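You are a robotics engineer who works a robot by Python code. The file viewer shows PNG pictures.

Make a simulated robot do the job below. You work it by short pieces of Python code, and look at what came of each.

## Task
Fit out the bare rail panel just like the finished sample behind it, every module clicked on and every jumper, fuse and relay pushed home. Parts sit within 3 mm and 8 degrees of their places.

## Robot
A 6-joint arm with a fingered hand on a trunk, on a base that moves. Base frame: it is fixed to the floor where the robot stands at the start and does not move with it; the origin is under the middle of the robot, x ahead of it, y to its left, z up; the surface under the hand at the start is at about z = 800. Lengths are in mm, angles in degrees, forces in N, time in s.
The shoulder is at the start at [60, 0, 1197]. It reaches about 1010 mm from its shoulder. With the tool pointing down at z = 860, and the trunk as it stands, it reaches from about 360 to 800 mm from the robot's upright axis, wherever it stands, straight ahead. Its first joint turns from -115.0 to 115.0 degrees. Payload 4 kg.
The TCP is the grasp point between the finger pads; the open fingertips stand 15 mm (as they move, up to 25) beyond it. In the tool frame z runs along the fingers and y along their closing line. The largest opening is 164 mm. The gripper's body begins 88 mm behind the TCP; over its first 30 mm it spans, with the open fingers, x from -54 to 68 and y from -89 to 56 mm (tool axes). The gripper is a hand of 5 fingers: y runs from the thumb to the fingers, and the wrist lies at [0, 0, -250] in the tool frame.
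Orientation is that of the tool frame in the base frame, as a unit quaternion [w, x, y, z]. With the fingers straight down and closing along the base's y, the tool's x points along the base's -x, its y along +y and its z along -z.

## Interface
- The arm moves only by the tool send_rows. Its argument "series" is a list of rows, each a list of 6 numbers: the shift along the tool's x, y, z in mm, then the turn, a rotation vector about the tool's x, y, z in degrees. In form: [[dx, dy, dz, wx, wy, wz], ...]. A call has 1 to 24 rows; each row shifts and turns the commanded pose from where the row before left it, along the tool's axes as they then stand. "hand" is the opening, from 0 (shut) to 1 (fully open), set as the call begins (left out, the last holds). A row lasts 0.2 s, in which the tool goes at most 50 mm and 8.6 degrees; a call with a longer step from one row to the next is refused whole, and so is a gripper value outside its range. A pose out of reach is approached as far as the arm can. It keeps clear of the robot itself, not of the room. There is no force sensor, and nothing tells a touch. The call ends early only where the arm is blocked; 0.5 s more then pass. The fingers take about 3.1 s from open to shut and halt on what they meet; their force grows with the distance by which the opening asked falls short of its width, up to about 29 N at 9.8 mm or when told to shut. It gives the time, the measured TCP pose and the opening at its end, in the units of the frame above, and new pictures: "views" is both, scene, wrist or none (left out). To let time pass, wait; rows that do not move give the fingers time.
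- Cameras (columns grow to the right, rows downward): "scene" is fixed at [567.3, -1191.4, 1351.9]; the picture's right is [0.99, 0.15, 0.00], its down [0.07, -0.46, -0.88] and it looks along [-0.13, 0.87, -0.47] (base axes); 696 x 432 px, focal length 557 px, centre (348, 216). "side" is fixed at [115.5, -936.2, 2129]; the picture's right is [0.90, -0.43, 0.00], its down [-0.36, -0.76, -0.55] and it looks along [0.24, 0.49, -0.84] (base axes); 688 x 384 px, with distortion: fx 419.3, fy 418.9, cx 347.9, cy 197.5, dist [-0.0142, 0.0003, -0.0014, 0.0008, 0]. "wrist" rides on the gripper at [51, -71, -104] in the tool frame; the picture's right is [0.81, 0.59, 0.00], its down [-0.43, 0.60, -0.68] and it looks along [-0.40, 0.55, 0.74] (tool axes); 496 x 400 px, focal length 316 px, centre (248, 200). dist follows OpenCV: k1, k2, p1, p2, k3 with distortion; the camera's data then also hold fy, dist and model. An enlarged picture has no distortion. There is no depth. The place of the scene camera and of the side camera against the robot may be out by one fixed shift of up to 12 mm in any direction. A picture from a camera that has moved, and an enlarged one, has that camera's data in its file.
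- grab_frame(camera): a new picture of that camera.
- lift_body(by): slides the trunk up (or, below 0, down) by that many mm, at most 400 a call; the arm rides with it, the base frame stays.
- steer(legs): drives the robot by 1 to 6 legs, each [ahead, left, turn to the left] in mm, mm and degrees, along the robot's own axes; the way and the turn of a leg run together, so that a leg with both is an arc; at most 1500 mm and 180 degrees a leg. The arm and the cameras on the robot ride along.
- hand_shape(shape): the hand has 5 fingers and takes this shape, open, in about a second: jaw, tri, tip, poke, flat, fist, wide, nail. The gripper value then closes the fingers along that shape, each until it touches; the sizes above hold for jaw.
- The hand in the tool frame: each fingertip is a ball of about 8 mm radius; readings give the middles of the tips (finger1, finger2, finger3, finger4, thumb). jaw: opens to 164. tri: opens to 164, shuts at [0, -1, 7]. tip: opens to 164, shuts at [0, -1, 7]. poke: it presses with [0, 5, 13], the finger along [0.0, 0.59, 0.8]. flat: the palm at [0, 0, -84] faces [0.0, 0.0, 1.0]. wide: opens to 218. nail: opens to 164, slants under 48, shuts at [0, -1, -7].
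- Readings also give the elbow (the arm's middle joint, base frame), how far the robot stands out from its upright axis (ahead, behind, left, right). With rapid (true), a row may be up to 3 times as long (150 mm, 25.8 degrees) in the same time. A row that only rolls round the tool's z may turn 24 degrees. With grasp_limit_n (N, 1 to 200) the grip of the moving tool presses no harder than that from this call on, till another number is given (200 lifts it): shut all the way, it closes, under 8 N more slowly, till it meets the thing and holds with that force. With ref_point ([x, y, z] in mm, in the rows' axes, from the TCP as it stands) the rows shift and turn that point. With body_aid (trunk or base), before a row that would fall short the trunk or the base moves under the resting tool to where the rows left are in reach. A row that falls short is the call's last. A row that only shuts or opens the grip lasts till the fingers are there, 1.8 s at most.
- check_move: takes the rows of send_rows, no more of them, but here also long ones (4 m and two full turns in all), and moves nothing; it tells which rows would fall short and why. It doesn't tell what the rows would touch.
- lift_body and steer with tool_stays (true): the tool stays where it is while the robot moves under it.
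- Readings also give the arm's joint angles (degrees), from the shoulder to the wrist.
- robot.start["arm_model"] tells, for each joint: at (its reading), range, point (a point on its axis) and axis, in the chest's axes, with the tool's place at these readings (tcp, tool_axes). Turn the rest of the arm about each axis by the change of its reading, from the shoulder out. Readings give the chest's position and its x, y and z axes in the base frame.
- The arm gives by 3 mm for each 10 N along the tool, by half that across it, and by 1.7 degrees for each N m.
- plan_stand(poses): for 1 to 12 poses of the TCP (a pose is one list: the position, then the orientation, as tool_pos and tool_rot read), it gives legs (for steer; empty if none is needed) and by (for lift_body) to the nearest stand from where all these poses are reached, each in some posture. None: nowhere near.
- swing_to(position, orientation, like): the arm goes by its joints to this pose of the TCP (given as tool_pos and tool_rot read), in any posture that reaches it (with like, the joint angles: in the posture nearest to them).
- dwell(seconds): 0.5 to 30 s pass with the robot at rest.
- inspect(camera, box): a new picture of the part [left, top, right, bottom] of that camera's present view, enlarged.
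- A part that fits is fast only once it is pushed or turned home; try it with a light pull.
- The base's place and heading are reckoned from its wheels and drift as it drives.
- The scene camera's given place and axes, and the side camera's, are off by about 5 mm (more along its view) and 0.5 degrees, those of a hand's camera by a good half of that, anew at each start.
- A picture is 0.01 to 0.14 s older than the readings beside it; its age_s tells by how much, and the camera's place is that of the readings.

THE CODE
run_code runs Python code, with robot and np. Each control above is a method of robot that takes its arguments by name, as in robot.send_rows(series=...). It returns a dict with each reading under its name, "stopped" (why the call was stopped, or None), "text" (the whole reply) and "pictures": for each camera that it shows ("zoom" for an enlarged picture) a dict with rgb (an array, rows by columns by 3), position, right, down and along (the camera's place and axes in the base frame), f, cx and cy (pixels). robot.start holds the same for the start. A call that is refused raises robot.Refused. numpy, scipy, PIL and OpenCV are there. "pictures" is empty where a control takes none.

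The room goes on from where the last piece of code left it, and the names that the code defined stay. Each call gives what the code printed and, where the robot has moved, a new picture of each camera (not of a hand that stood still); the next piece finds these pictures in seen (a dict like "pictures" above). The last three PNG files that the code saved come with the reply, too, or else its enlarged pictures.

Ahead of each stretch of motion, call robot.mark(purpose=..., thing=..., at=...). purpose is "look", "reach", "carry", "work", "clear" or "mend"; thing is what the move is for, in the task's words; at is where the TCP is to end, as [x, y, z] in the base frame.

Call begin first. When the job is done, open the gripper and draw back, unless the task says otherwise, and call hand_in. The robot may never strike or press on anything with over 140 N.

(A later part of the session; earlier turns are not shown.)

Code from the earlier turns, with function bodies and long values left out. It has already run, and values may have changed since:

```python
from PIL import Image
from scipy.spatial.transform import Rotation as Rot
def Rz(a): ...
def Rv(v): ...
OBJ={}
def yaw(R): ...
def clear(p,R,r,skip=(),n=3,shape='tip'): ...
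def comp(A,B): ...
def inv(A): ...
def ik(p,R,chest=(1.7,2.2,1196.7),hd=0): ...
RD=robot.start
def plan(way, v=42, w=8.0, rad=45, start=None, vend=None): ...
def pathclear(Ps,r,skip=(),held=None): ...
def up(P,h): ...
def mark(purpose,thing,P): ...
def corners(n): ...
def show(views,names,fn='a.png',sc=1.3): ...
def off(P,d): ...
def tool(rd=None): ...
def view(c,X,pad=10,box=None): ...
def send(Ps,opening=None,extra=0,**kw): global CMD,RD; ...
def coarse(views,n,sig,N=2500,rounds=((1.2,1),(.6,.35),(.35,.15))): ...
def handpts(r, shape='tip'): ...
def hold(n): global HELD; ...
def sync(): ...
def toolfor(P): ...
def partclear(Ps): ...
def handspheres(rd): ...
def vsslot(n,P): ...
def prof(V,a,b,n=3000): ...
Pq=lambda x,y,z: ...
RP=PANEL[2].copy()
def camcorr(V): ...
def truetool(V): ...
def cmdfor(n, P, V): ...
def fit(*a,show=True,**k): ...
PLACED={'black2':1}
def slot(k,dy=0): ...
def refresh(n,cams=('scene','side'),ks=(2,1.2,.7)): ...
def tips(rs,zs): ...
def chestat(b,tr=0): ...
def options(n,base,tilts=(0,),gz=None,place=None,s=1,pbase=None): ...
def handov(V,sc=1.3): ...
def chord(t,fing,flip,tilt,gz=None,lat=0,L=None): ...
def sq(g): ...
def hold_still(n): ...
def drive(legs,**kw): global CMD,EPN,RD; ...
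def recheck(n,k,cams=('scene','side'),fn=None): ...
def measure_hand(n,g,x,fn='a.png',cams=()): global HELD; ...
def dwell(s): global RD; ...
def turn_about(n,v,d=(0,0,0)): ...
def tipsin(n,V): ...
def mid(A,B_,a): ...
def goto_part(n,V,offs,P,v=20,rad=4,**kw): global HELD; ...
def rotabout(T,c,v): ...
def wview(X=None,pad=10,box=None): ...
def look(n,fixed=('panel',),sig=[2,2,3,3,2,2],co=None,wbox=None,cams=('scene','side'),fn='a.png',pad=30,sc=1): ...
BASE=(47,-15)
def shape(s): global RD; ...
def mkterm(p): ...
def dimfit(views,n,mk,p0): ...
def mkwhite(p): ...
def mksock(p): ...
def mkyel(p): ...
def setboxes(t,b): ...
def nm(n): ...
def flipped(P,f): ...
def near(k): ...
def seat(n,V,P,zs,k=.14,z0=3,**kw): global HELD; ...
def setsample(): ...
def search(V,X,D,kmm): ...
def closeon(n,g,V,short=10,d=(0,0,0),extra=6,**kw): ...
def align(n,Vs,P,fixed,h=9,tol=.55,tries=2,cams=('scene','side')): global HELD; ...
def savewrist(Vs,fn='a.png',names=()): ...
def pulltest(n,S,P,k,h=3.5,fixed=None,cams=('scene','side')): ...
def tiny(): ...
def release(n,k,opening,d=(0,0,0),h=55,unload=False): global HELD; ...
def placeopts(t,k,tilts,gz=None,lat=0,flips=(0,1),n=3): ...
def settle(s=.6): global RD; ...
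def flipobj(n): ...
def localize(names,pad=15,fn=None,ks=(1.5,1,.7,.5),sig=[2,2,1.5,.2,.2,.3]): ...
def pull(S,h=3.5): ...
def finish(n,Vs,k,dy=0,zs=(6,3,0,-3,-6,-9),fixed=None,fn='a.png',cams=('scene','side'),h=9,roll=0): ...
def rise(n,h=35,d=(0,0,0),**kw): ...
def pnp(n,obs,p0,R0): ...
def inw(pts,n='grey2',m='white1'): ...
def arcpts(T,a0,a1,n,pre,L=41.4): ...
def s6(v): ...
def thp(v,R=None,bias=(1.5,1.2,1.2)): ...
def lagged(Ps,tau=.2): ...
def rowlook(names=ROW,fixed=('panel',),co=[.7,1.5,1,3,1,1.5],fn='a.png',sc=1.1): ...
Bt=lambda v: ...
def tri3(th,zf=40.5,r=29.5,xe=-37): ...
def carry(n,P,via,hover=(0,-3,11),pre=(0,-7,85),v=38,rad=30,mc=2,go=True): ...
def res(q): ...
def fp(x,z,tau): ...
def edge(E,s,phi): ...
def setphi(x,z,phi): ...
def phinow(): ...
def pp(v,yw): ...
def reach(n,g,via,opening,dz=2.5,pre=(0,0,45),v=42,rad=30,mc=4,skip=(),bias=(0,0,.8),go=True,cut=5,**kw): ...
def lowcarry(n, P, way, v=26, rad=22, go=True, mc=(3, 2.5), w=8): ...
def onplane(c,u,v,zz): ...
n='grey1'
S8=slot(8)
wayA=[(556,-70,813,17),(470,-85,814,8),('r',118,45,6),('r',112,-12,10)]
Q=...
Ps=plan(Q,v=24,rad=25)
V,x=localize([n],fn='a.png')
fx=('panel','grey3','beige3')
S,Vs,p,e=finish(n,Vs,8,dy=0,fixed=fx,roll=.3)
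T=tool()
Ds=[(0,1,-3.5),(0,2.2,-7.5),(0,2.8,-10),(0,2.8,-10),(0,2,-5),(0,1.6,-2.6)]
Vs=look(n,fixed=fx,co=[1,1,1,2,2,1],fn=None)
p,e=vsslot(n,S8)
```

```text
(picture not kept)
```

```python
T=tool(); c=S8[0]+[0,0,43]-camcorr(Vs[0])[:3]
def rot(Q,c,R): return c+R@(Q[0]-c),R@Q[1]
T1=rot(T,c,Rz(-1.7)); mark('work',nm(n),T1); send([T,T1])
Rr=lambda a:RP@Rv([a,0,0])@RP.T
mark('clear',nm(n),T1); HELD=None; PLACED[n]=8; send([T1,rot(T1,c,Rr(-1.5)),rot(T1,c,Rr(-3.5)),rot(T1,c,Rr(-4.5))],opening=45)
n='white2'
for tilt in (8,10,12):
    g=chord('white',3,1,tilt,48.5); G=comp(OBJ[n][1:],g[:2]); print(tilt,clear(*G,33.5,[n],3),ik(*G,chestat(BASE)))
    for d in [(0,0,20),(0,0,40),(8,10,20),(15,18,40),(22,25,60),(25,30,90)]: print('   ',d,clear(*off(G,d),33.5,[],2))
tiny()
```

```text
1 rows; t 328.0 cmd [ 324.89 -338.69  854.83] meas-cmd [0.61 2.49 0.67] [0.17 0.32 0.03] w 37.3 tips r [13.54 27.79 24.41] z [0.4 6.  4.8] q [59, 35, 121, 9, 31, 97] trunk 1196.3
3 rows; t 329.0 cmd [ 324.92 -338.33  855.52] meas-cmd [-0.02  1.63  1.88] [ 0.14  0.24 -0.02] w 43.8 tips r [17.28 31.92 29.31] z [1.7 7.5 6.2] q [58, 33, 125, 6, 26, 101] trunk 1196.3
8 [(1.3, 'sstand', 'f1'), (13.2, 'spanel', 'f1'), (16.0, 'sign', 'thp')] (array([ 16.,  71.,  50.,  -8.,  54., -53.]), 0.0)
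    (0, 0, 20) [(1.3, 'sstand', 'f1'), (1.6, 'spanel', 'f1')]
    (0, 0, 40) [(-1.1, 'spanel', 'f1'), (6.5, 'sstand', 'f1')]
    (8, 10, 20) [(6.8, 'white2', 'tht'), (10.4, 'spanel', 'f1')]
    (15, 18, 40) [(18.4, 'spanel', 'f1'), (22.5, 'wall', 'f3p')]
    (22, 25, 60) [(16.0, 'wall', 'f3p'), (35.3, 'spanel', 'f1')]
    (25, 30, 90) [(13.3, 'wall', 'f3p'), (58.5, 'spanel', 'f1')]
10 [(1.3, 'sstand', 'f1'), (14.8, 'spanel', 'f1'), (15.2, 'sign', 'thp')] (array([ 16.,  70.,  52., -10.,  52., -51.]), 0.0)
    (0, 0, 20) [(1.3, 'sstand', 'f1'), (3.5, 'spanel', 'f1')]
    (0, 0, 40) [(-2.9, 'spanel', 'f1'), (4.1, 'sstand', 'f1')]
    (8, 10, 20) [(6.9, 'white2', 'tht'), (11.6, 'spanel', 'f1')]
    (15, 18, 40) [(17.6, 'spanel', 'f1'), (23.2, 'wall', 'f3p')]
    (22, 25, 60) [(16.7, 'wall', 'f3p'), (33.7, 'spanel', 'f1')]
    (25, 30, 90) [(14.0, 'wall', 'f3p'), (55.8, 'spanel', 'f1')]
12 [(1.3, 'sstand', 'f1'), (14.4, 'sign', 'thp'), (16.4, 'spanel', 'f1')] (array([ 15.,  69.,  54., -12.,  50., -49.]), 0.0)
    (0, 0, 20) [(1.3, 'sstand', 'f1'), (5.6, 'spanel', 'f1')]
    (0, 0, 40) [(-4.3, 'spanel', 'f1'), (2.2, 'sstand', 'f1')]
    (8, 10, 20) [(6.9, 'white2', 'tht'), (13.3, 'spanel', 'f1')]
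    (15, 18, 40) [(17.2, 'spanel', 'f1'), (23.9, 'wall', 'f3p')]
    (22, 25, 60) [(17.4, 'wall', 'f3p'), (32.2, 'spanel', 'f1')]
    (25, 30, 90) [(14.7, 'wall', 'f3p'), (53.2, 'spanel', 'f1')]
at 329 s; pictures: scene, wrist, side, z.png
```

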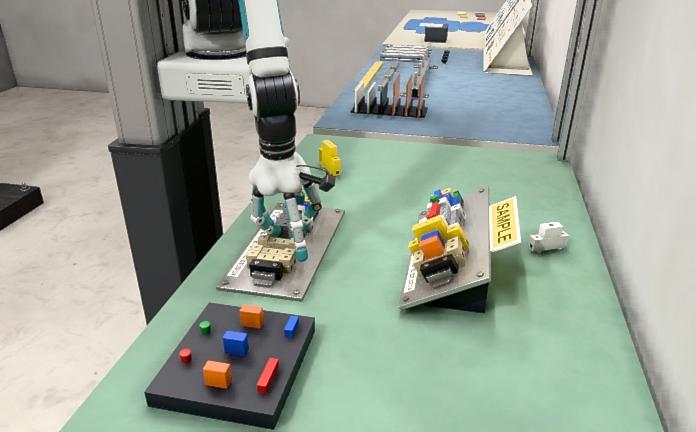

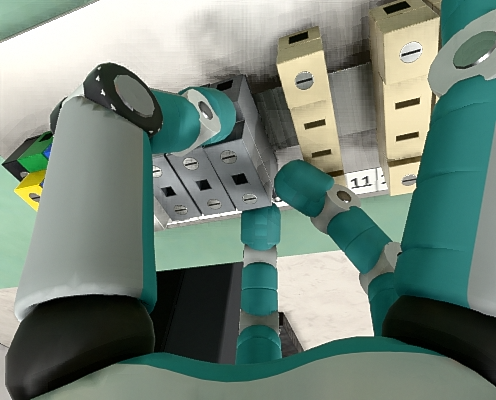

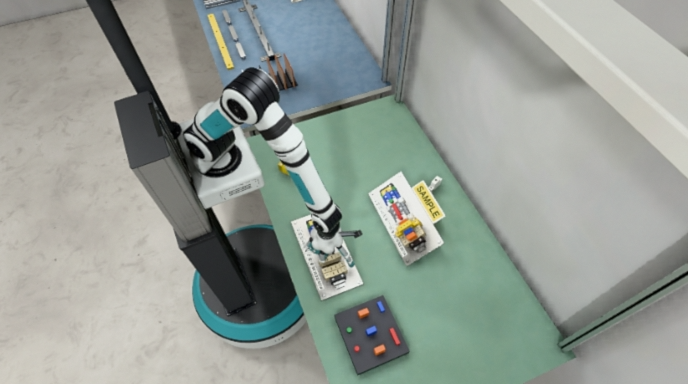

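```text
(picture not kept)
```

```python
g0=chord('white',3,1,10,48.5); g=(Rz(-3.5)@g0[0],Rz(-3.5)@g0[1],g0[2],3); G=comp(OBJ[n][1:],g[:2]); print(clear(*G,33.5,[],4))
T=tool(); bz=np.array([1.5,2,0.]); Gc=off(G,-bz+[1,1,4])
way=[(T[0]+[0,0,60],mid(T,G,.03)),(np.array([450,-150,965.]),mid(T,G,.38)),(np.array([700,-95,955.]),mid(T,G,.85)),(Gc[0]+[17,55,70],G[1]),off(Gc,[12,16,32]),Gc]
Ps=plan(way,v=44,rad=25); Lg=[off(Q,bz) for Q in lagged(Ps)]
print(len(Ps),pathclear(Lg[5:],33.5),[ik(*Q,chestat(BASE)) for Q in Ps[::4]])
```

```text
[(5.1, 'white2', 'f3t'), (8.4, 'white2', 'f3t'), (9.0, 'sstand', 'f1'), (13.9, 'sign', 'thp')]
26 [(3.0, 'white2', 'tht', 47), (10.8, 'sstand', 'f1', 51), (13.6, 'sign', 'thp', 46), (14.6, 'spanel', 'f1', 46)] [(array([ 58.,  34., 125.,   7.,  26., 102.]), 0.0), (array([ 51.,  20., 132.,  10.,  31., 127.]), 0.0), (array([  27.,   11.,  138.,    4.,   27., -172.]), 19.2), (array([  16.,   18.,  128.,    2.,   26., -130.]), 0.0), (array([  8.,  30., 110.,  -8.,  33., -82.]), 0.0), (array([  8.,  48.,  79., -11.,  47., -52.]), 0.0), (array([ 15.,  69.,  51., -10.,  55., -47.]), 0.0)]
at 329 s; pictures: none, as the robot has not moved
```

```python
def midy(T,G,a,dyaw): return Rz(a*dyaw)@mid(T,(G[0],Rz(-dyaw)@G[1]),a)
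DY=203.3
way=[(T[0]+[0,0,60],midy(T,G,.03,DY)),(np.array([450,-160,965.]),midy(T,G,.4,DY)),(np.array([690,-90,955.]),midy(T,G,.87,DY)),(Gc[0]+[19,60,70],G[1]),off(Gc,[12,14,34]),off(Gc,[3,2,12]),Gc]
Ps=plan(way,v=44,w=8.4,rad=22); Lg=[off(Q,bz) for Q in lagged(Ps)]; c=pathclear(Lg[5:],34.5); qs=[ik(*Q,chestat(BASE)) for Q in Ps[::4]]
print(len(Ps),c,[q[0].tolist() for q in qs]); assert c[0][0]>2.5 and max(q[1] for q in qs)<1
mark('reach',nm(n),G)
k=len(Ps)-25 if len(Ps)>25 else 0
send(Ps[:4],opening=53); send(Ps[3:]) if len(Ps)-4<=24 else 1/0
settle(); V,x=localize([n],fn='a.png'); tipsin(n,V)
```

```text
31 [(4.1, 'white2', 'tht', 57), (10.9, 'sstand', 'f1', 61), (12.9, 'sign', 'thp', 56), (14.9, 'spanel', 'f1', 56)] [[58.0, 34.0, 125.0, 7.0, 26.0, 102.0], [51.0, 22.0, 128.0, 3.0, 35.0, 91.0], [35.0, 19.0, 130.0, -0.0, 38.0, 76.0], [20.0, 19.0, 126.0, -3.0, 43.0, 61.0], [12.0, 27.0, 114.0, -8.0, 46.0, 40.0], [6.0, 35.0, 101.0, -11.0, 48.0, 15.0], [6.0, 46.0, 82.0, -12.0, 51.0, -16.0], [14.0, 68.0, 50.0, -10.0, 57.0, -47.0]]
3 rows; t 330.7 cmd [ 337.94 -319.77  920.67] meas-cmd [ 1.76  0.97 -1.07] [ 0.21  0.11 -0.05] w 53.3 tips r [34.36 34.38 36.  ] z [5.8 7.2 6.3] q [54, 23, 127, 3, 34, 94] trunk 1196.4
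Traceback (most recent call last):
  File "code180", line 8, in <module>
    send(Ps[:4],opening=53); send(Ps[3:]) if len(Ps)-4<=24 else 1/0
                                                                ~^~
ZeroDivisionError: division by zero
at 331 s; pictures: scene, wrist, side
```

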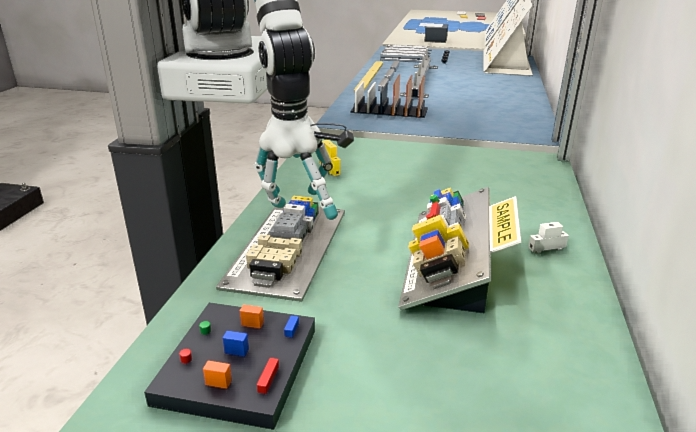

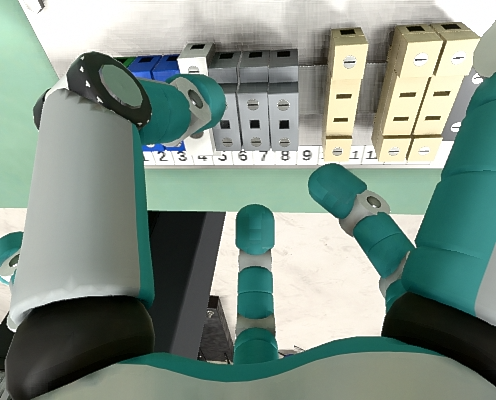

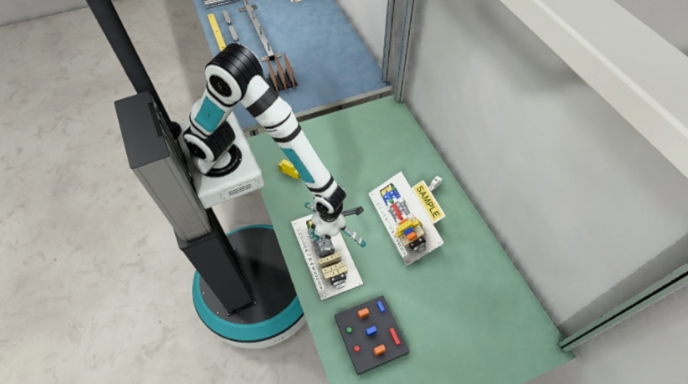

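```python
W=rowlook(['grey2','grey3','grey1','beige3','beige1','beige2'],fixed=('panel',),co=None,fn='b.png')
send(Ps[3:28]); send(Ps[27:]); settle(.5); V,x=localize([n],fn='a.png'); tipsin(n,V)
```

```text
grey2 vs place [-0.19  0.72 -0.37] [ 0.72 -0.02 -0.18]
   grey3 vs place [-0.2  -0.85 -0.12] [-0.54  0.03  0.  ]
   grey1 vs place [-0.26  0.17 -0.13] [ 0.49 -0.71  1.93]
   beige3 vs place [-0.28  0.33 -0.12] [0.38 0.38 0.28]
   beige1 vs place [-0.24  0.59  0.72] [4.58 0.32 0.34]
   beige2 vs place [-0.33 -0.2  -0.19] [1.65 0.09 0.45]
  true-cmd [0.24 1.7  0.23 0.46 0.36 0.23] thumb [ 41.6  -6.3 106. ]
24 rows; t 336.1 cmd [ 822.98 -192.19  920.72] meas-cmd [ 3.22 -0.11 -2.32] [0.24 0.08 0.3 ] w 53.4 tips r [34.36 34.38 36.  ] z [5.8 7.2 6.3] q [11, 64, 52, -9, 58, -44] trunk 1196.1
3 rows; t 337.8 cmd [ 806.93 -243.62  857.93] meas-cmd [ 3.07 -2.38 -3.13] [ 0.15  0.12 -0.15] w 53.4 tips r [34.36 34.38 36.  ] z [5.8 7.2 6.3] q [15, 70, 51, -9, 53, -48] trunk 1196.1
 resid [(wrist, white2, 255, 0.09)]
  true-cmd [ 3.19  1.3  -2.09  0.23  0.16 -0.16] yaw 22.8
  tips in part [[-60.1, 108.9, 50.4], [24.3, 34.3, 45.3], [35.3, -4.2, 50.4], [-2.6, -106.0, 86.4], [-31.7, -1.5, 51.6]]
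at 338 s; pictures: scene, wrist, side, b.png, a.png
```

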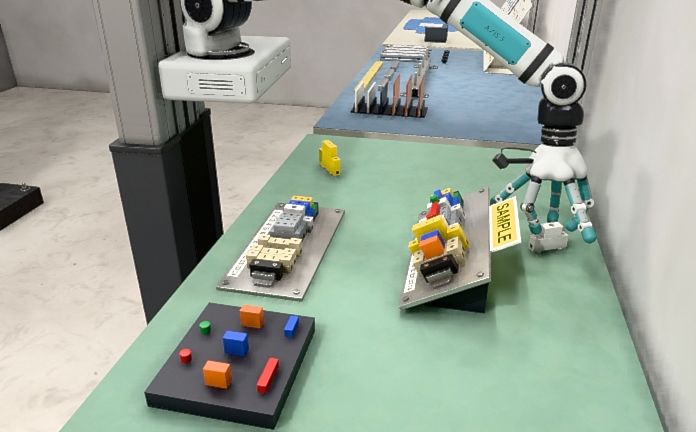

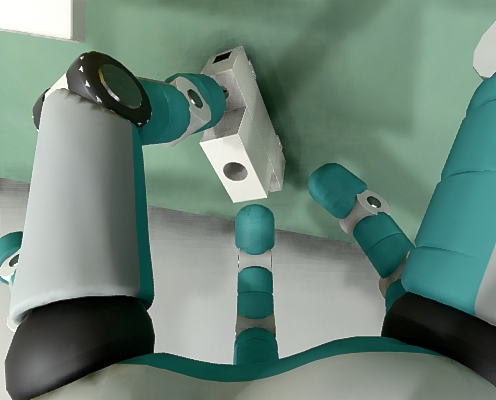

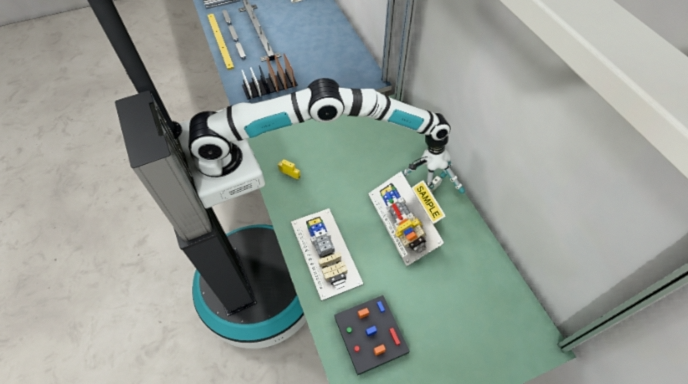

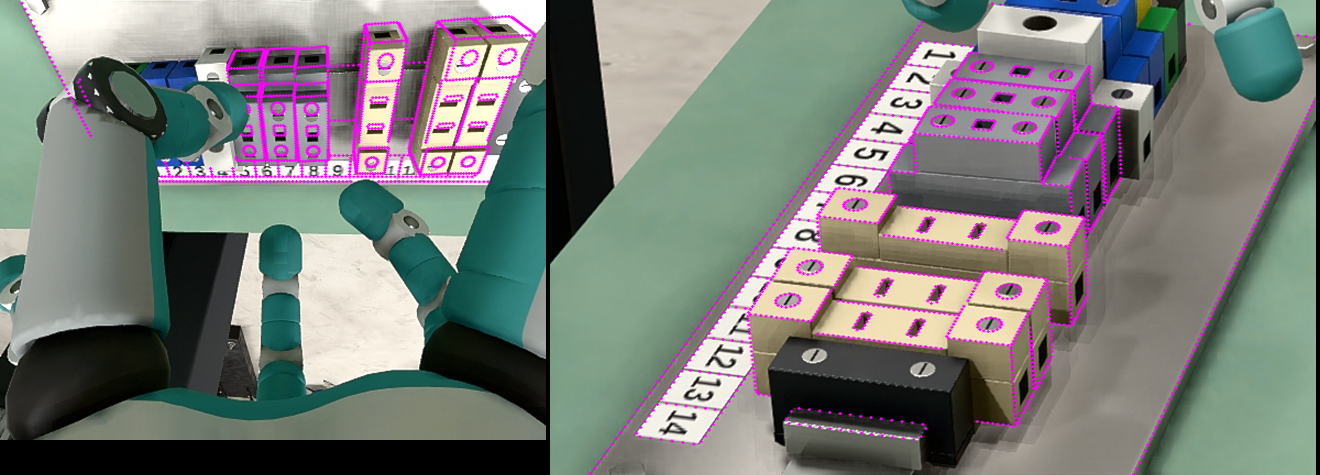

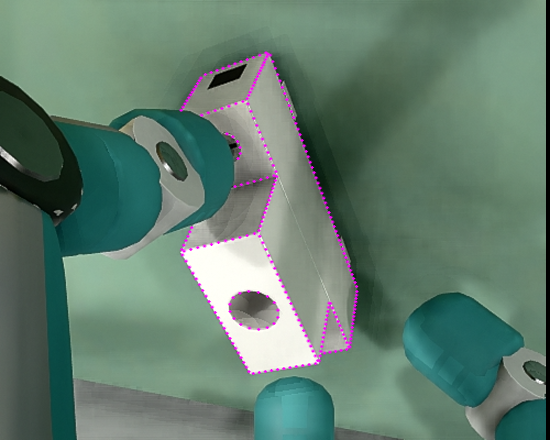

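```python
closeon(n,g,V,short=14,d=(0,.8,-.3),grasp_limit_n=15,extra=7); print(RD['fingertips'])
Vs=measure_hand(n,g,x,cams=('scene',)); tipsin(n,Vs[0])
```

```text
corr [-2.51  1.56 -2.21]
1 rows; t 339.0 cmd [ 804.01 -243.16  855.72] meas-cmd [ 1.59  1.26 -1.12] [0.33 0.18 0.23] w 53.4 tips r [34.36 34.38 36.  ] z [5.8 7.2 6.3] q [15, 69, 53, -10, 52, -47] trunk 1196.1
8 rows; t 341.3 cmd [ 804.01 -243.16  855.72] meas-cmd [ 3.39 -0.14 -2.52] [0.08 0.19 0.37] w 35.4 tips r [11.57 26.   22.8 ] z [-0.1  6.2  5. ] q [15, 69, 53, -10, 51, -47] trunk 1196.1
[[96.4, -31.4, 2.3], [6.6, 9.5, -0.1], [-13.7, 22.1, 6.2], [-100.1, -32.0, 0.2], [0.0, -22.8, 5.0]]
 resid [(wrist, white2, 179, 0.18), (scene, white2, 287, 0.15)]
  in hand vs plan: shift [ 1.33 -0.03  1.52] turn [3.2  1.25 0.57]
  tips in part [[-54.2, 93.1, 29.5], [6.9, 18.3, 50.0], [24.0, 0.6, 47.9], [-8.0, -92.3, 75.5], [-22.9, 3.4, 48.0]]
at 341 s; pictures: scene, wrist, side, a.png
```

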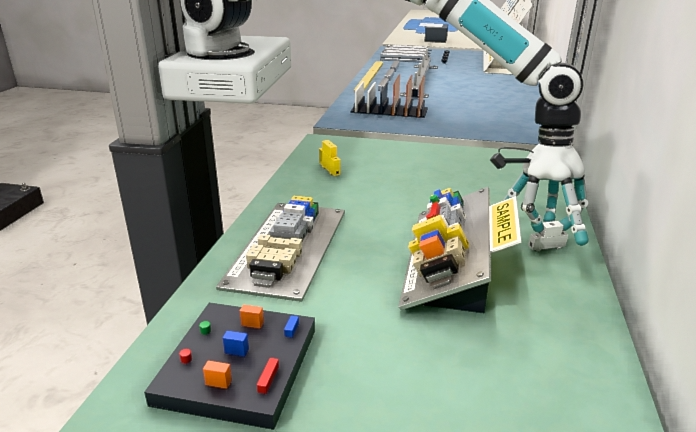

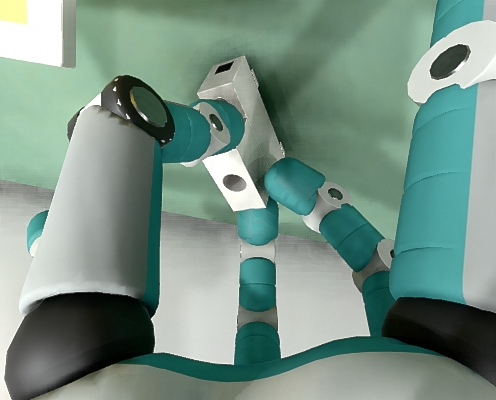

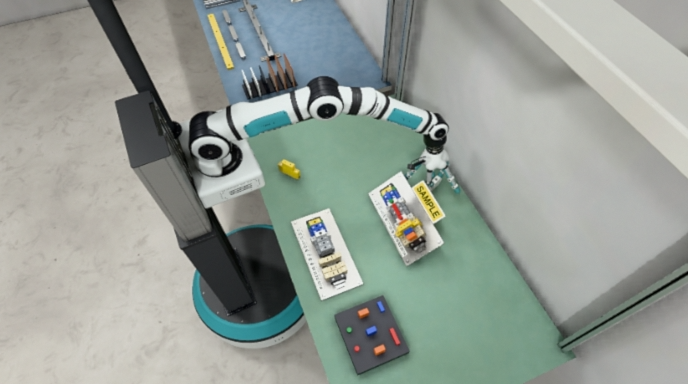

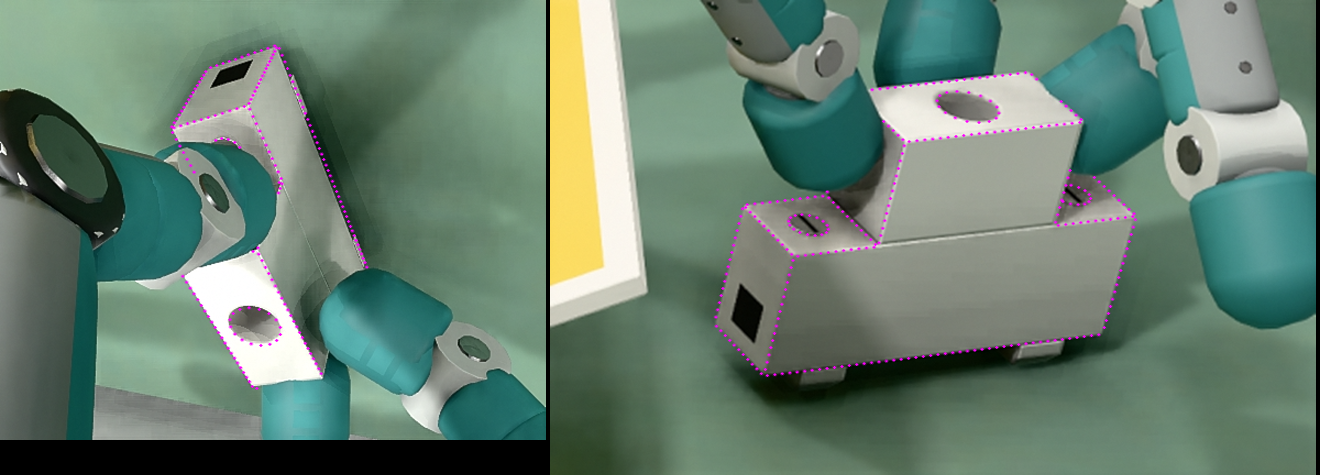

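```python
T=tool(); mark('carry',nm(n),toolfor(slot(9))); send([T,T,T,off(T,[0,1,4]),off(T,[0,4,10])],grasp_limit_n=12.5); print(RD['fingertips'])
OBJ[n][1]=OBJ[n][1]+[0,4,10]
Vs=[view('scene',corners(n),15),view('side',corners(n),15)]; coarse(Vs,n,[2,2,2,4,2,2]); fit(Vs,{n:[2,2,2,3,2,2]},ks=(1.2,.7,.5),show='r')
V=wview(corners(n),15); fit([V],{},[n],camsig=[3,3,3,.3,.3,.3],ks=(2.5,1.5,1),show=False); fit([V]+Vs,{n:[1,1,1,2,2,2]},[],camsig=[1.5,1.5,1.5,.2,.2,.2],ks=(1,.7,.5),show='r')
print(OBJ[n][1],Rot.from_matrix(OBJ[n][2]).as_euler('xyz',degrees=True),camcorr(V)); tipsin(n,V); show([V,Vs[0]],[n],'a.png',1)
```

```text
4 rows; t 342.6 cmd [ 804.01 -239.16  865.72] meas-cmd [ 2.59  0.96 -0.62] [-0.14  0.28  0.31] w 33.6 tips r [13.88 26.34 22.8 ] z [0.7 5.7 5.9] q [15, 67, 54, -10, 52, -46] trunk 1196.1
[[99.5, -32.4, 0.2], [8.2, 11.2, 0.7], [-15.5, 21.3, 5.7], [-100.1, -32.0, 0.2], [-0.4, -22.8, 5.9]]
 resid [(scene, white2, 290, 0.11), (side, white2, 231, 0.1)]
 resid [(wrist, white2, 129, 0.14), (scene, white2, 290, 0.13), (side, white2, 233, 0.11)]
[ 811.59 -244.11  810.86] [ 1.4   0.34 22.35] [-0.83  2.64 -0.07  0.17  0.1   0.1 ]
  tips in part [[-62.5, 97.3, 37.0], [3.4, 22.1, 51.6], [19.4, 1.2, 50.7], [-9.9, -91.4, 75.2], [-27.1, 4.2, 50.0]]
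at 343 s; pictures: scene, wrist, side, a.png
```

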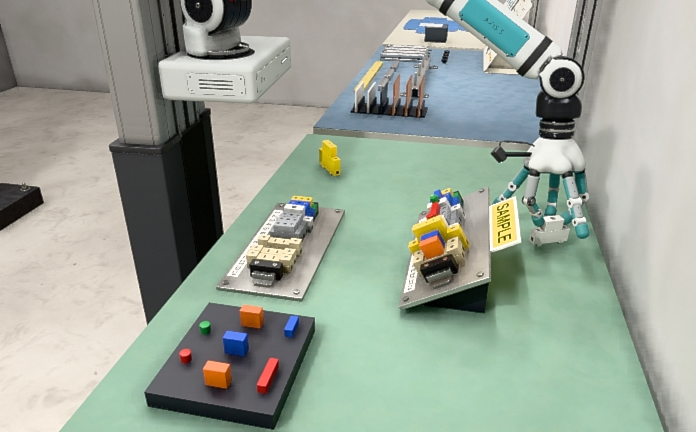

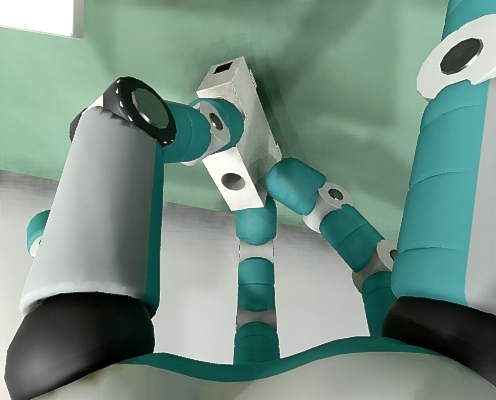

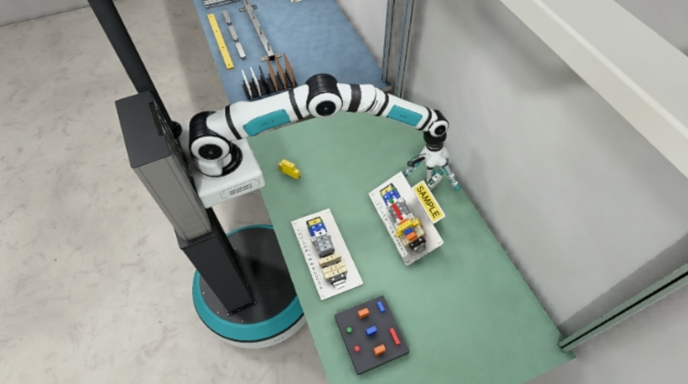

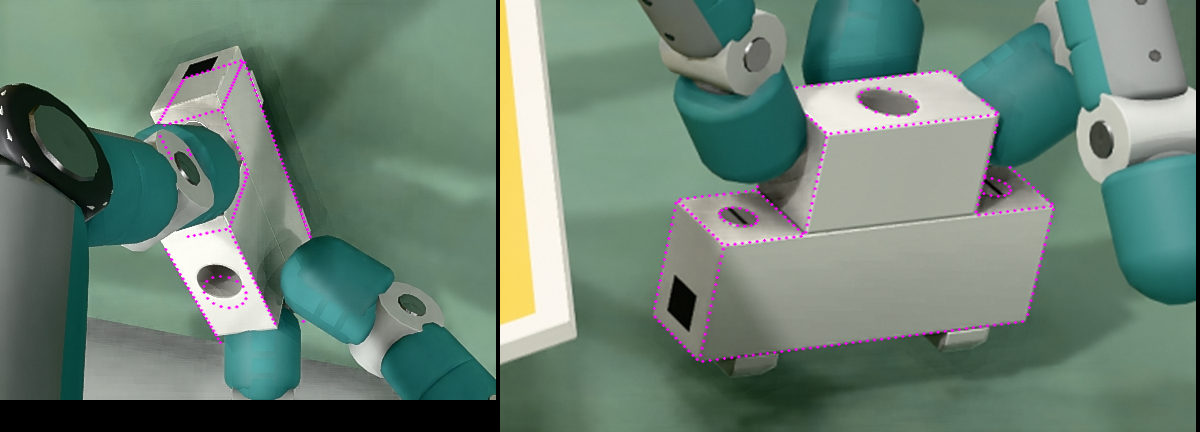

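```python
V=wview(corners(n),15); sv=[OBJ[n][1].copy(),OBJ[n][2].copy()]; coarse([V],n,[4,3,2,1,1,1],N=5000); d=OBJ[n][1]-sv[0]; OBJ[n][1:]=sv; V['cam']=(V['cam'][0]-d,V['cam'][1]); V['hand']=(V['hand'][0]-d,V['hand'][1])
fit([V]+Vs,{n:[1,1,1,2,2,2]},[],camsig=[1.5,1.5,1.5,.2,.2,.2],ks=(1,.7,.5),show='r'); tipsin(n,V); print(camcorr(V))
flipobj(n); HELD=(n,comp(inv(truetool(V)),OBJ[n][1:])); y0=yaw(OBJ[n][2])%360; print(y0)
S9=slot(9); T=tool(); b=np.array([2,2,-1.])
def pw(x,y,z,yw): return off(toolfor((np.array([x,y,z],float)),Rz(yw)) if False else toolfor((np.array([x,y,z],float),Rz(yw))),-b)
Q=[pw(812,-190,813,y0),pw(795,-110,814,y0-15),pw(720,-50,814,y0-55),pw(590,-45,814,y0-110),pw(490,-85,814,y0-150),pw(455,-200,816,y0-185),pw(447,-330,822,-3.5)]
Ps=plan(Q,v=34,w=8.5,rad=35); Lg=[off(q,b) for q in lagged(Ps)]; qs=[ik(*q,chestat(BASE)) for q in Ps[::4]+Ps[-1:]]
print(len(Ps),pathclear(Lg,RD['fingertips'],[n]),partclear(Lg),[q[0].tolist() for q in qs],max(q[1] for q in qs))
```

```text
resid [(wrist, white2, 181, 0.12), (scene, white2, 291, 0.13), (side, white2, 232, 0.1)]
  tips in part [[-58.5, 97.2, 36.6], [7.4, 21.8, 51.2], [23.3, 1.0, 50.3], [-6.0, -91.5, 74.9], [-23.2, 4.0, 49.7]]
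[ 2.89  3.99 -0.48  0.07  0.06  0.03]
202.3550951645565
31 [(-5.4, 'smods', 'f1', 49), (13.9, 'spanel', 'f1', 47), (15.1, 'sstand', 'f1', 1), (15.7, 'sign', 'thp', 1)] [(10.4, 'table', 2), (20.2, 'panel', 54), (49.9, 'white1', 57), (52.7, 'beige3', 66)] [[15.0, 68.0, 54.0, -11.0, 53.0, -47.0], [6.0, 63.0, 63.0, -14.0, 51.0, -26.0], [0.0, 59.0, 72.0, -13.0, 54.0, 13.0], [0.0, 53.0, 84.0, -9.0, 53.0, 44.0], [3.0, 45.0, 99.0, -2.0, 47.0, 69.0], [12.0, 37.0, 116.0, 6.0, 38.0, 88.0], [29.0, 35.0, 121.0, 11.0, 35.0, 99.0], [45.0, 38.0, 111.0, 12.0, 39.0, 107.0], [49.0, 40.0, 108.0, 12.0, 41.0, 110.0]] 0.0
at 343 s; pictures: 1027_zoom.png
```

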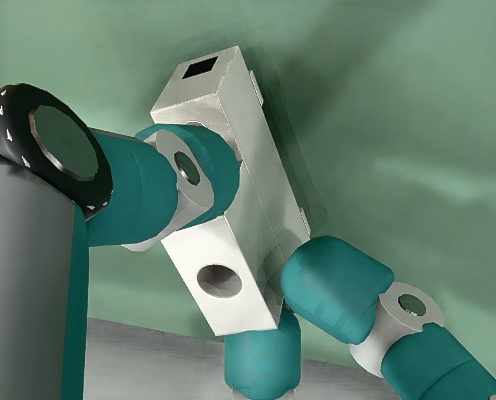

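```python
Q=[pw(812,-190,813,y0),pw(795,-110,814,y0-18),pw(720,-45,814,y0-65),pw(590,-35,814,y0-125),pw(465,-65,815,y0-178),pw(428,-170,826,-3.5),pw(420,-300,850,-3.5),pw(408,-356,862,-3.5)]
Ps=plan(Q,v=36,w=8.5,rad=35); Lg=[off(q,b) for q in lagged(Ps)]; c1=pathclear(Lg,RD['fingertips'],[n]); c2=partclear(Lg); print(len(Ps),c1,c2)
assert c1[0][0]>8 and c2[0][0]>8
mark('carry',nm(n),toolfor(S9)); k=len(Ps)-25; send(Ps[:k+1]); assert RD['grip_width']>30; send(Ps[k:]); settle(.5)
OBJ[n][1:]=[np.array([408,-356,862.]),Rz(-3.5)]
Vs=look(n,fixed=('panel','grey1','beige3','beige1'),co=[2.5,2.5,2.5,5,1.5,2]); vsslot(n,S9); tipsin(n,Vs[0]); print(RD['fingertips'])
```

```text
34 [(15.1, 'sstand', 'f1', 1), (15.7, 'sign', 'thp', 1), (18.2, 'spanel', 'f4', 17), (30.2, 'smods', 'f1', 52)] [(10.4, 'table', 2), (17.4, 'panel', 54), (23.7, 'white1', 61), (26.2, 'beige3', 69)]
9 rows; t 345.4 cmd [738.43 -50.8  869.12] meas-cmd [-0.13  0.7   1.98] [-0.08  0.48  0.29] w 33.6 tips r [13.88 26.34 22.8 ] z [0.7 5.7 5.9] q [0, 58, 71, -11, 57, 24] trunk 1196.1
24 rows; t 351.4 cmd [ 406.56 -369.42  917.12] meas-cmd [2.44 1.12 1.68] [-0.13  0.44  0.35] w 33.6 tips r [13.88 26.34 22.8 ] z [0.7 5.7 5.9] q [53, 34, 109, 10, 45, 106] trunk 1196.7
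  fit [('wr', 'whi', 146, 0.18), ('wr', 'pan', 44, 0.99), ('wr', 'whi', 133, 0.13), ('wr', 'pan', 34, 0.56), ('sc', 'whi', 67, 0.24), ('si', 'whi', 37, 0.48)] true-cmd [ 1.05  0.91 -2.88 -0.16  0.14  0.32]
   white2 vs place [86.52 -7.52 53.27] [ 0.71 -2.4  -0.99]
  tips in part [[57.8, -94.6, 32.9], [-9.1, -20.5, 49.4], [-24.5, -1.5, 48.6], [2.8, 93.5, 70.9], [20.9, -2.0, 46.2]]
[[99.5, -32.4, 0.2], [8.2, 11.2, 0.7], [-13.8, 20.7, 5.7], [-100.1, -32.0, 0.2], [-0.4, -22.8, 5.9]]
at 352 s; pictures: scene, wrist, side, a.png
```

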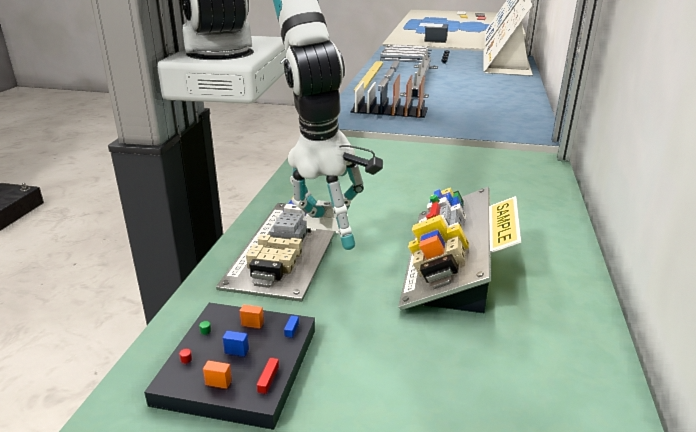

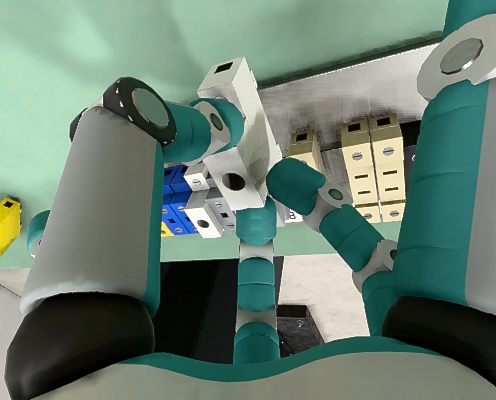

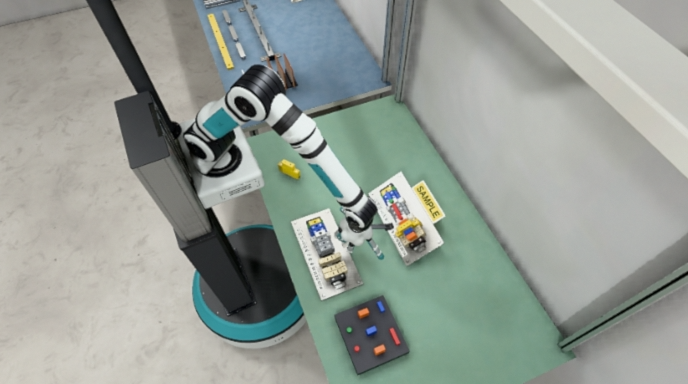

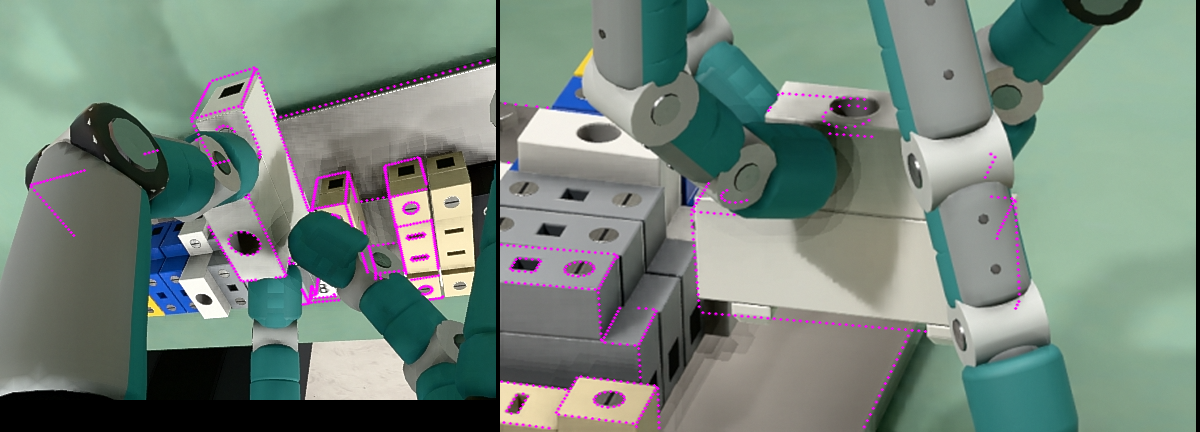

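```python
sync(); lowcarry(n,S9,[('r',30,-6,53),('r',0,-4,50)],v=26,rad=12)
fx=('panel','grey1','beige3','beige1','beige2')
Vs=look(n,fixed=fx,co=[2,2.5,2,3,1.5,1.5]); vsslot(n,S9); tipsin(n,Vs[0])
```

```text
7 hand [(48.0, 'grey1', 'f3t', 15), (51.1, 'beige2', 'f1', 15), (54.6, 'grey3', 'f3t', 14), (58.2, 'beige3', 'tht', 9)] part [(8.0, 'grey1', 15), (15.9, 'beige3', 16), (24.7, 'grey3', 15), (39.9, 'beige1', 4)] q5 [45, 42, 41] q6 [107, 101, 99] ikerr 0.0
6 rows; t 353.5 cmd [ 323.28 -362.26  912.72] meas-cmd [-0.18  1.96 -0.22] [0.06 0.15 0.14] w 34.9 tips r [13.88 26.47 23.1 ] z [0.7 6.6 5.3] q [62, 29, 119, 9, 41, 98] trunk 1196.7
  fit [('wr', 'whi', 188, 0.1), ('wr', 'pan', 139, 0.31), ('wr', 'whi', 193, 0.09), ('wr', 'pan', 88, 0.19), ('sc', 'whi', 150, 0.11), ('sc', 'pan', 59, 0.14), ('si', 'whi', 35, 0.11), ('si', 'pan', 112, 0.12)] true-cmd [ 2.31  1.73  0.33 -0.04  0.01  0.29]
   white2 vs place [ 0.47 -4.19 49.37] [-0.4  -0.76  0.08]
  tips in part [[58.8, -96.6, 35.3], [-7.2, -21.6, 51.4], [-23.9, -2.2, 49.6], [6.2, 91.7, 75.6], [23.7, -4.0, 50.0]]
at 354 s; pictures: scene, wrist, side, a.png
```

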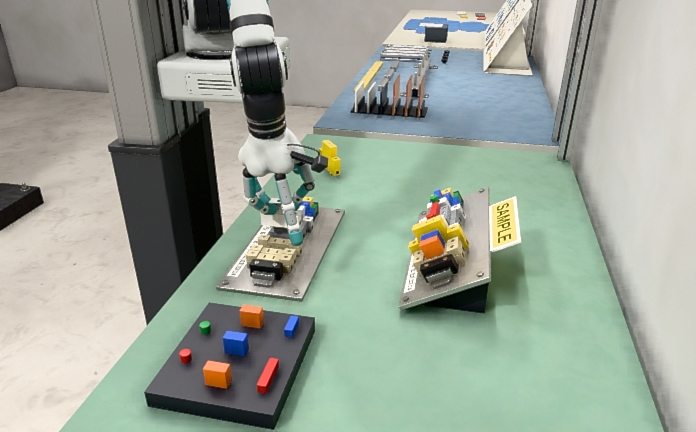

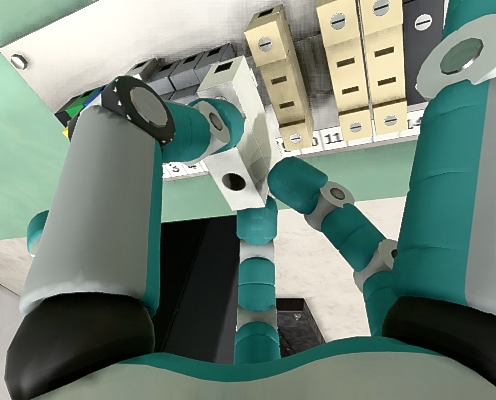

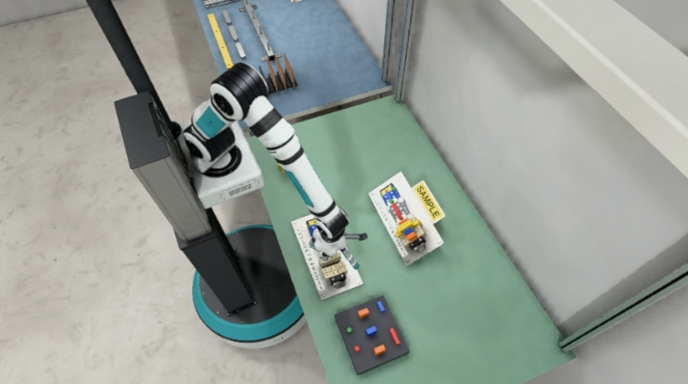

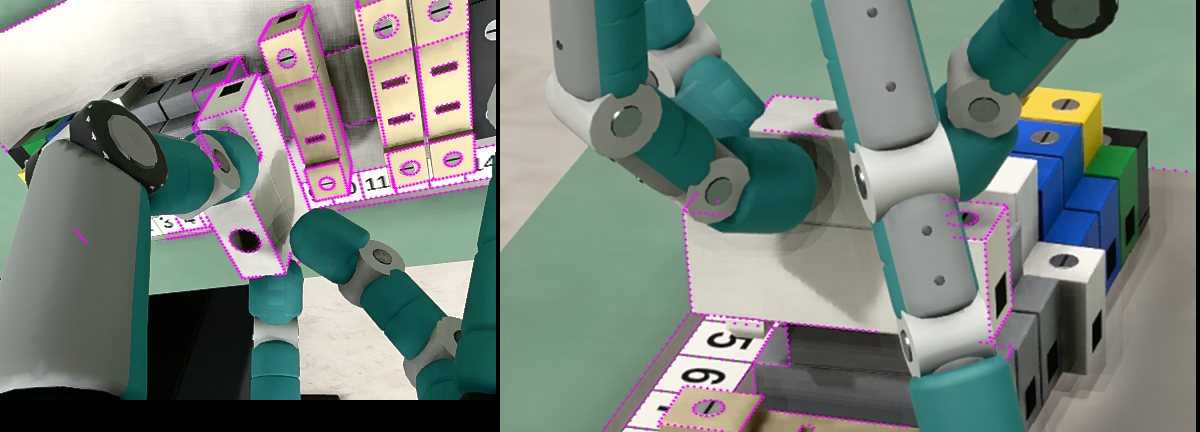

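```python
P9=slot(9,-.3); S=cmdfor(n,P9,Vs[0]); HELD=(n,comp(inv(S),P9)); T=tool(); mark('work',nm(n),S)
send([T,(off(S,RP@[0,-3,44])[0],mid(T,S,.7)),off(S,RP@[0,-1.8,37]),off(S,RP@[0,-.3,33]),off(S,RP@[0,0,30.5])]); OBJ[n][1:]=up(P9,30.5)
Vs=look(n,fixed=fx,co=[1,1.5,1,2,1,1]); vsslot(n,P9); tipsin(n,Vs[0]); Image.fromarray(Vs[1]['rgb']).resize((744,600),Image.LANCZOS).save('b.png')
```

```text
4 rows; t 355.0 cmd [ 323.75 -358.74  893.77] meas-cmd [0.05 2.34 0.93] [ 0.06 -0.01 -0.2 ] w 34.4 tips r [13.88 25.21 23.  ] z [0.7 6.1 5.8] q [61, 32, 118, 9, 39, 99] trunk 1196.7
  fit [('wr', 'whi', 201, 0.09), ('wr', 'pan', 115, 0.35), ('wr', 'whi', 201, 0.09), ('wr', 'pan', 76, 0.14), ('sc', 'whi', 154, 0.1), ('sc', 'pan', 75, 0.16), ('si', 'whi', 42, 0.19), ('si', 'pan', 125, 0.13)] true-cmd [ 2.46  1.74  1.08  0.13 -0.35 -0.01]
   white2 vs place [ 0.43  0.53 31.23] [ 0.44  0.24 -0.21]
  tips in part [[58.4, -96.9, 36.4], [-7.6, -21.7, 51.4], [-23.0, -2.3, 49.9], [5.7, 91.7, 75.3], [23.2, -4.1, 49.8]]
at 355 s; pictures: scene, wrist, side, a.png, b.png
```

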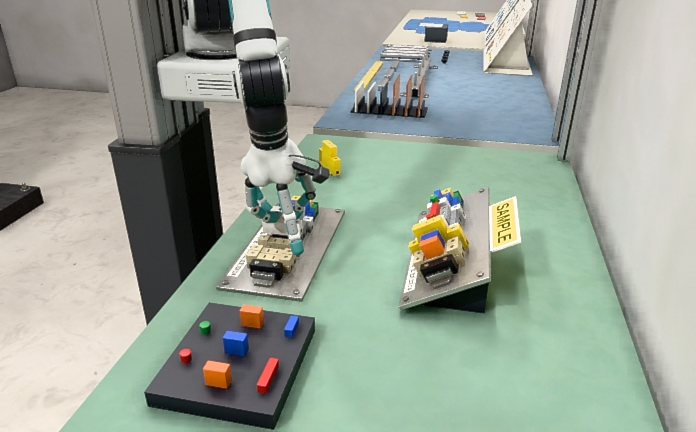

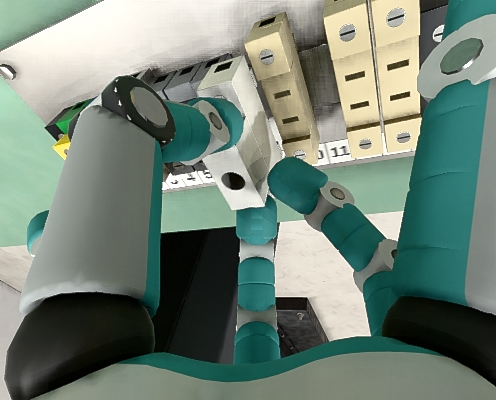

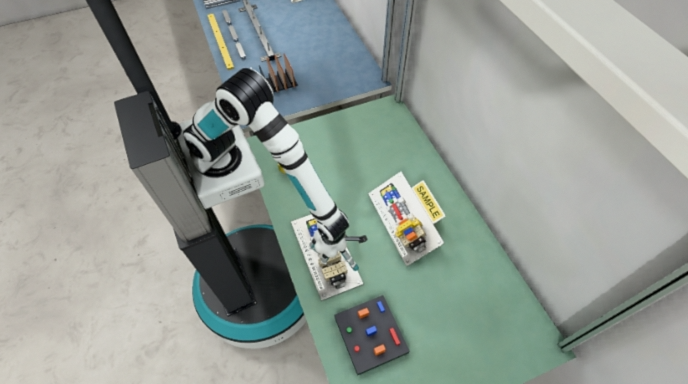

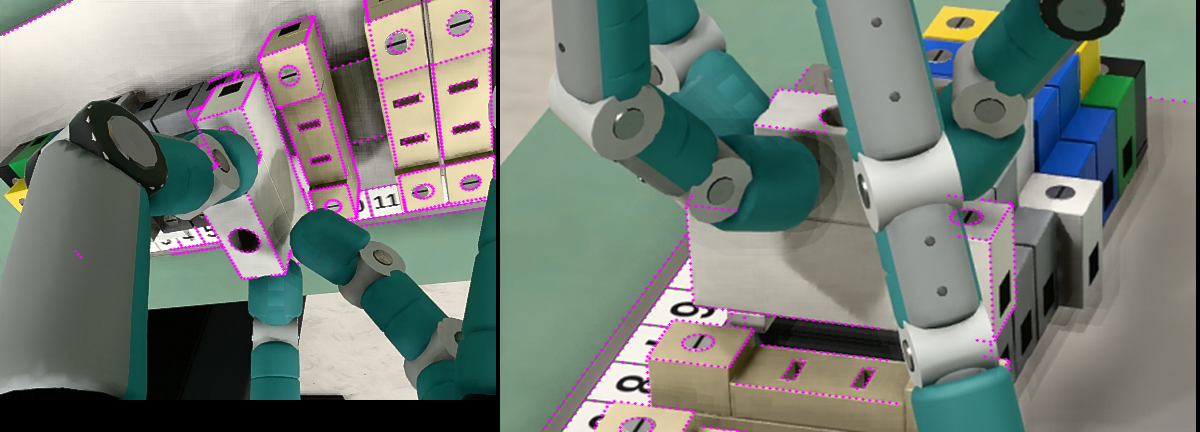

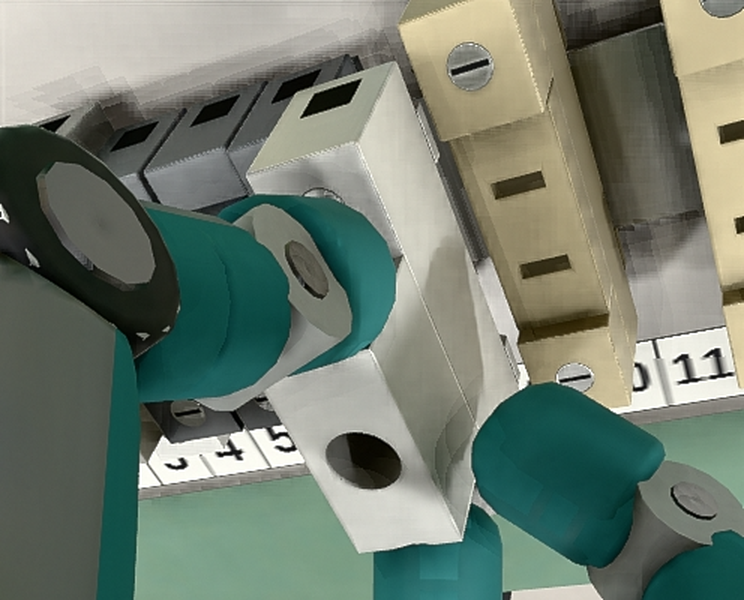

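```python
P9y=(slot(9,-.15)[0],slot(9)[1]@Rz(.6)); S=cmdfor(n,P9y,Vs[0]); T=tool()
send([T,up(S,29.5),up(S,26),up(S,22),up(S,18)]); OBJ[n][1:]=up(P9y,19)
Vs=look(n,fixed=fx,co=[1,1.5,3,2,2,1]); vsslot(n,S9); tipsin(n,Vs[0])
```

```text
4 rows; t 356.1 cmd [ 323.06 -358.72  880.64] meas-cmd [ 1.64  1.32 -0.04] [0.1  0.13 0.13] w 34.4 tips r [13.88 25.21 23.  ] z [0.7 6.1 5.8] q [61, 34, 118, 9, 37, 98] trunk 1196.7
  fit [('wr', 'whi', 143, 0.13), ('wr', 'pan', 93, 0.38), ('wr', 'whi', 144, 0.1), ('wr', 'pan', 70, 0.21), ('sc', 'whi', 102, 0.23), ('sc', 'pan', 103, 0.19), ('si', 'whi', 34, 0.2), ('si', 'pan', 131, 0.13)] true-cmd [ 2.22  1.12  1.58  0.1  -0.18  0.21]
   white2 vs place [-0.91 -0.29 18.53] [0.55 0.5  0.66]
  tips in part [[58.7, -96.9, 37.7], [-7.6, -21.8, 51.6], [-22.9, -2.5, 49.8], [5.3, 91.9, 74.4], [23.3, -4.1, 50.0]]
at 356 s; pictures: scene, wrist, side, a.png
```

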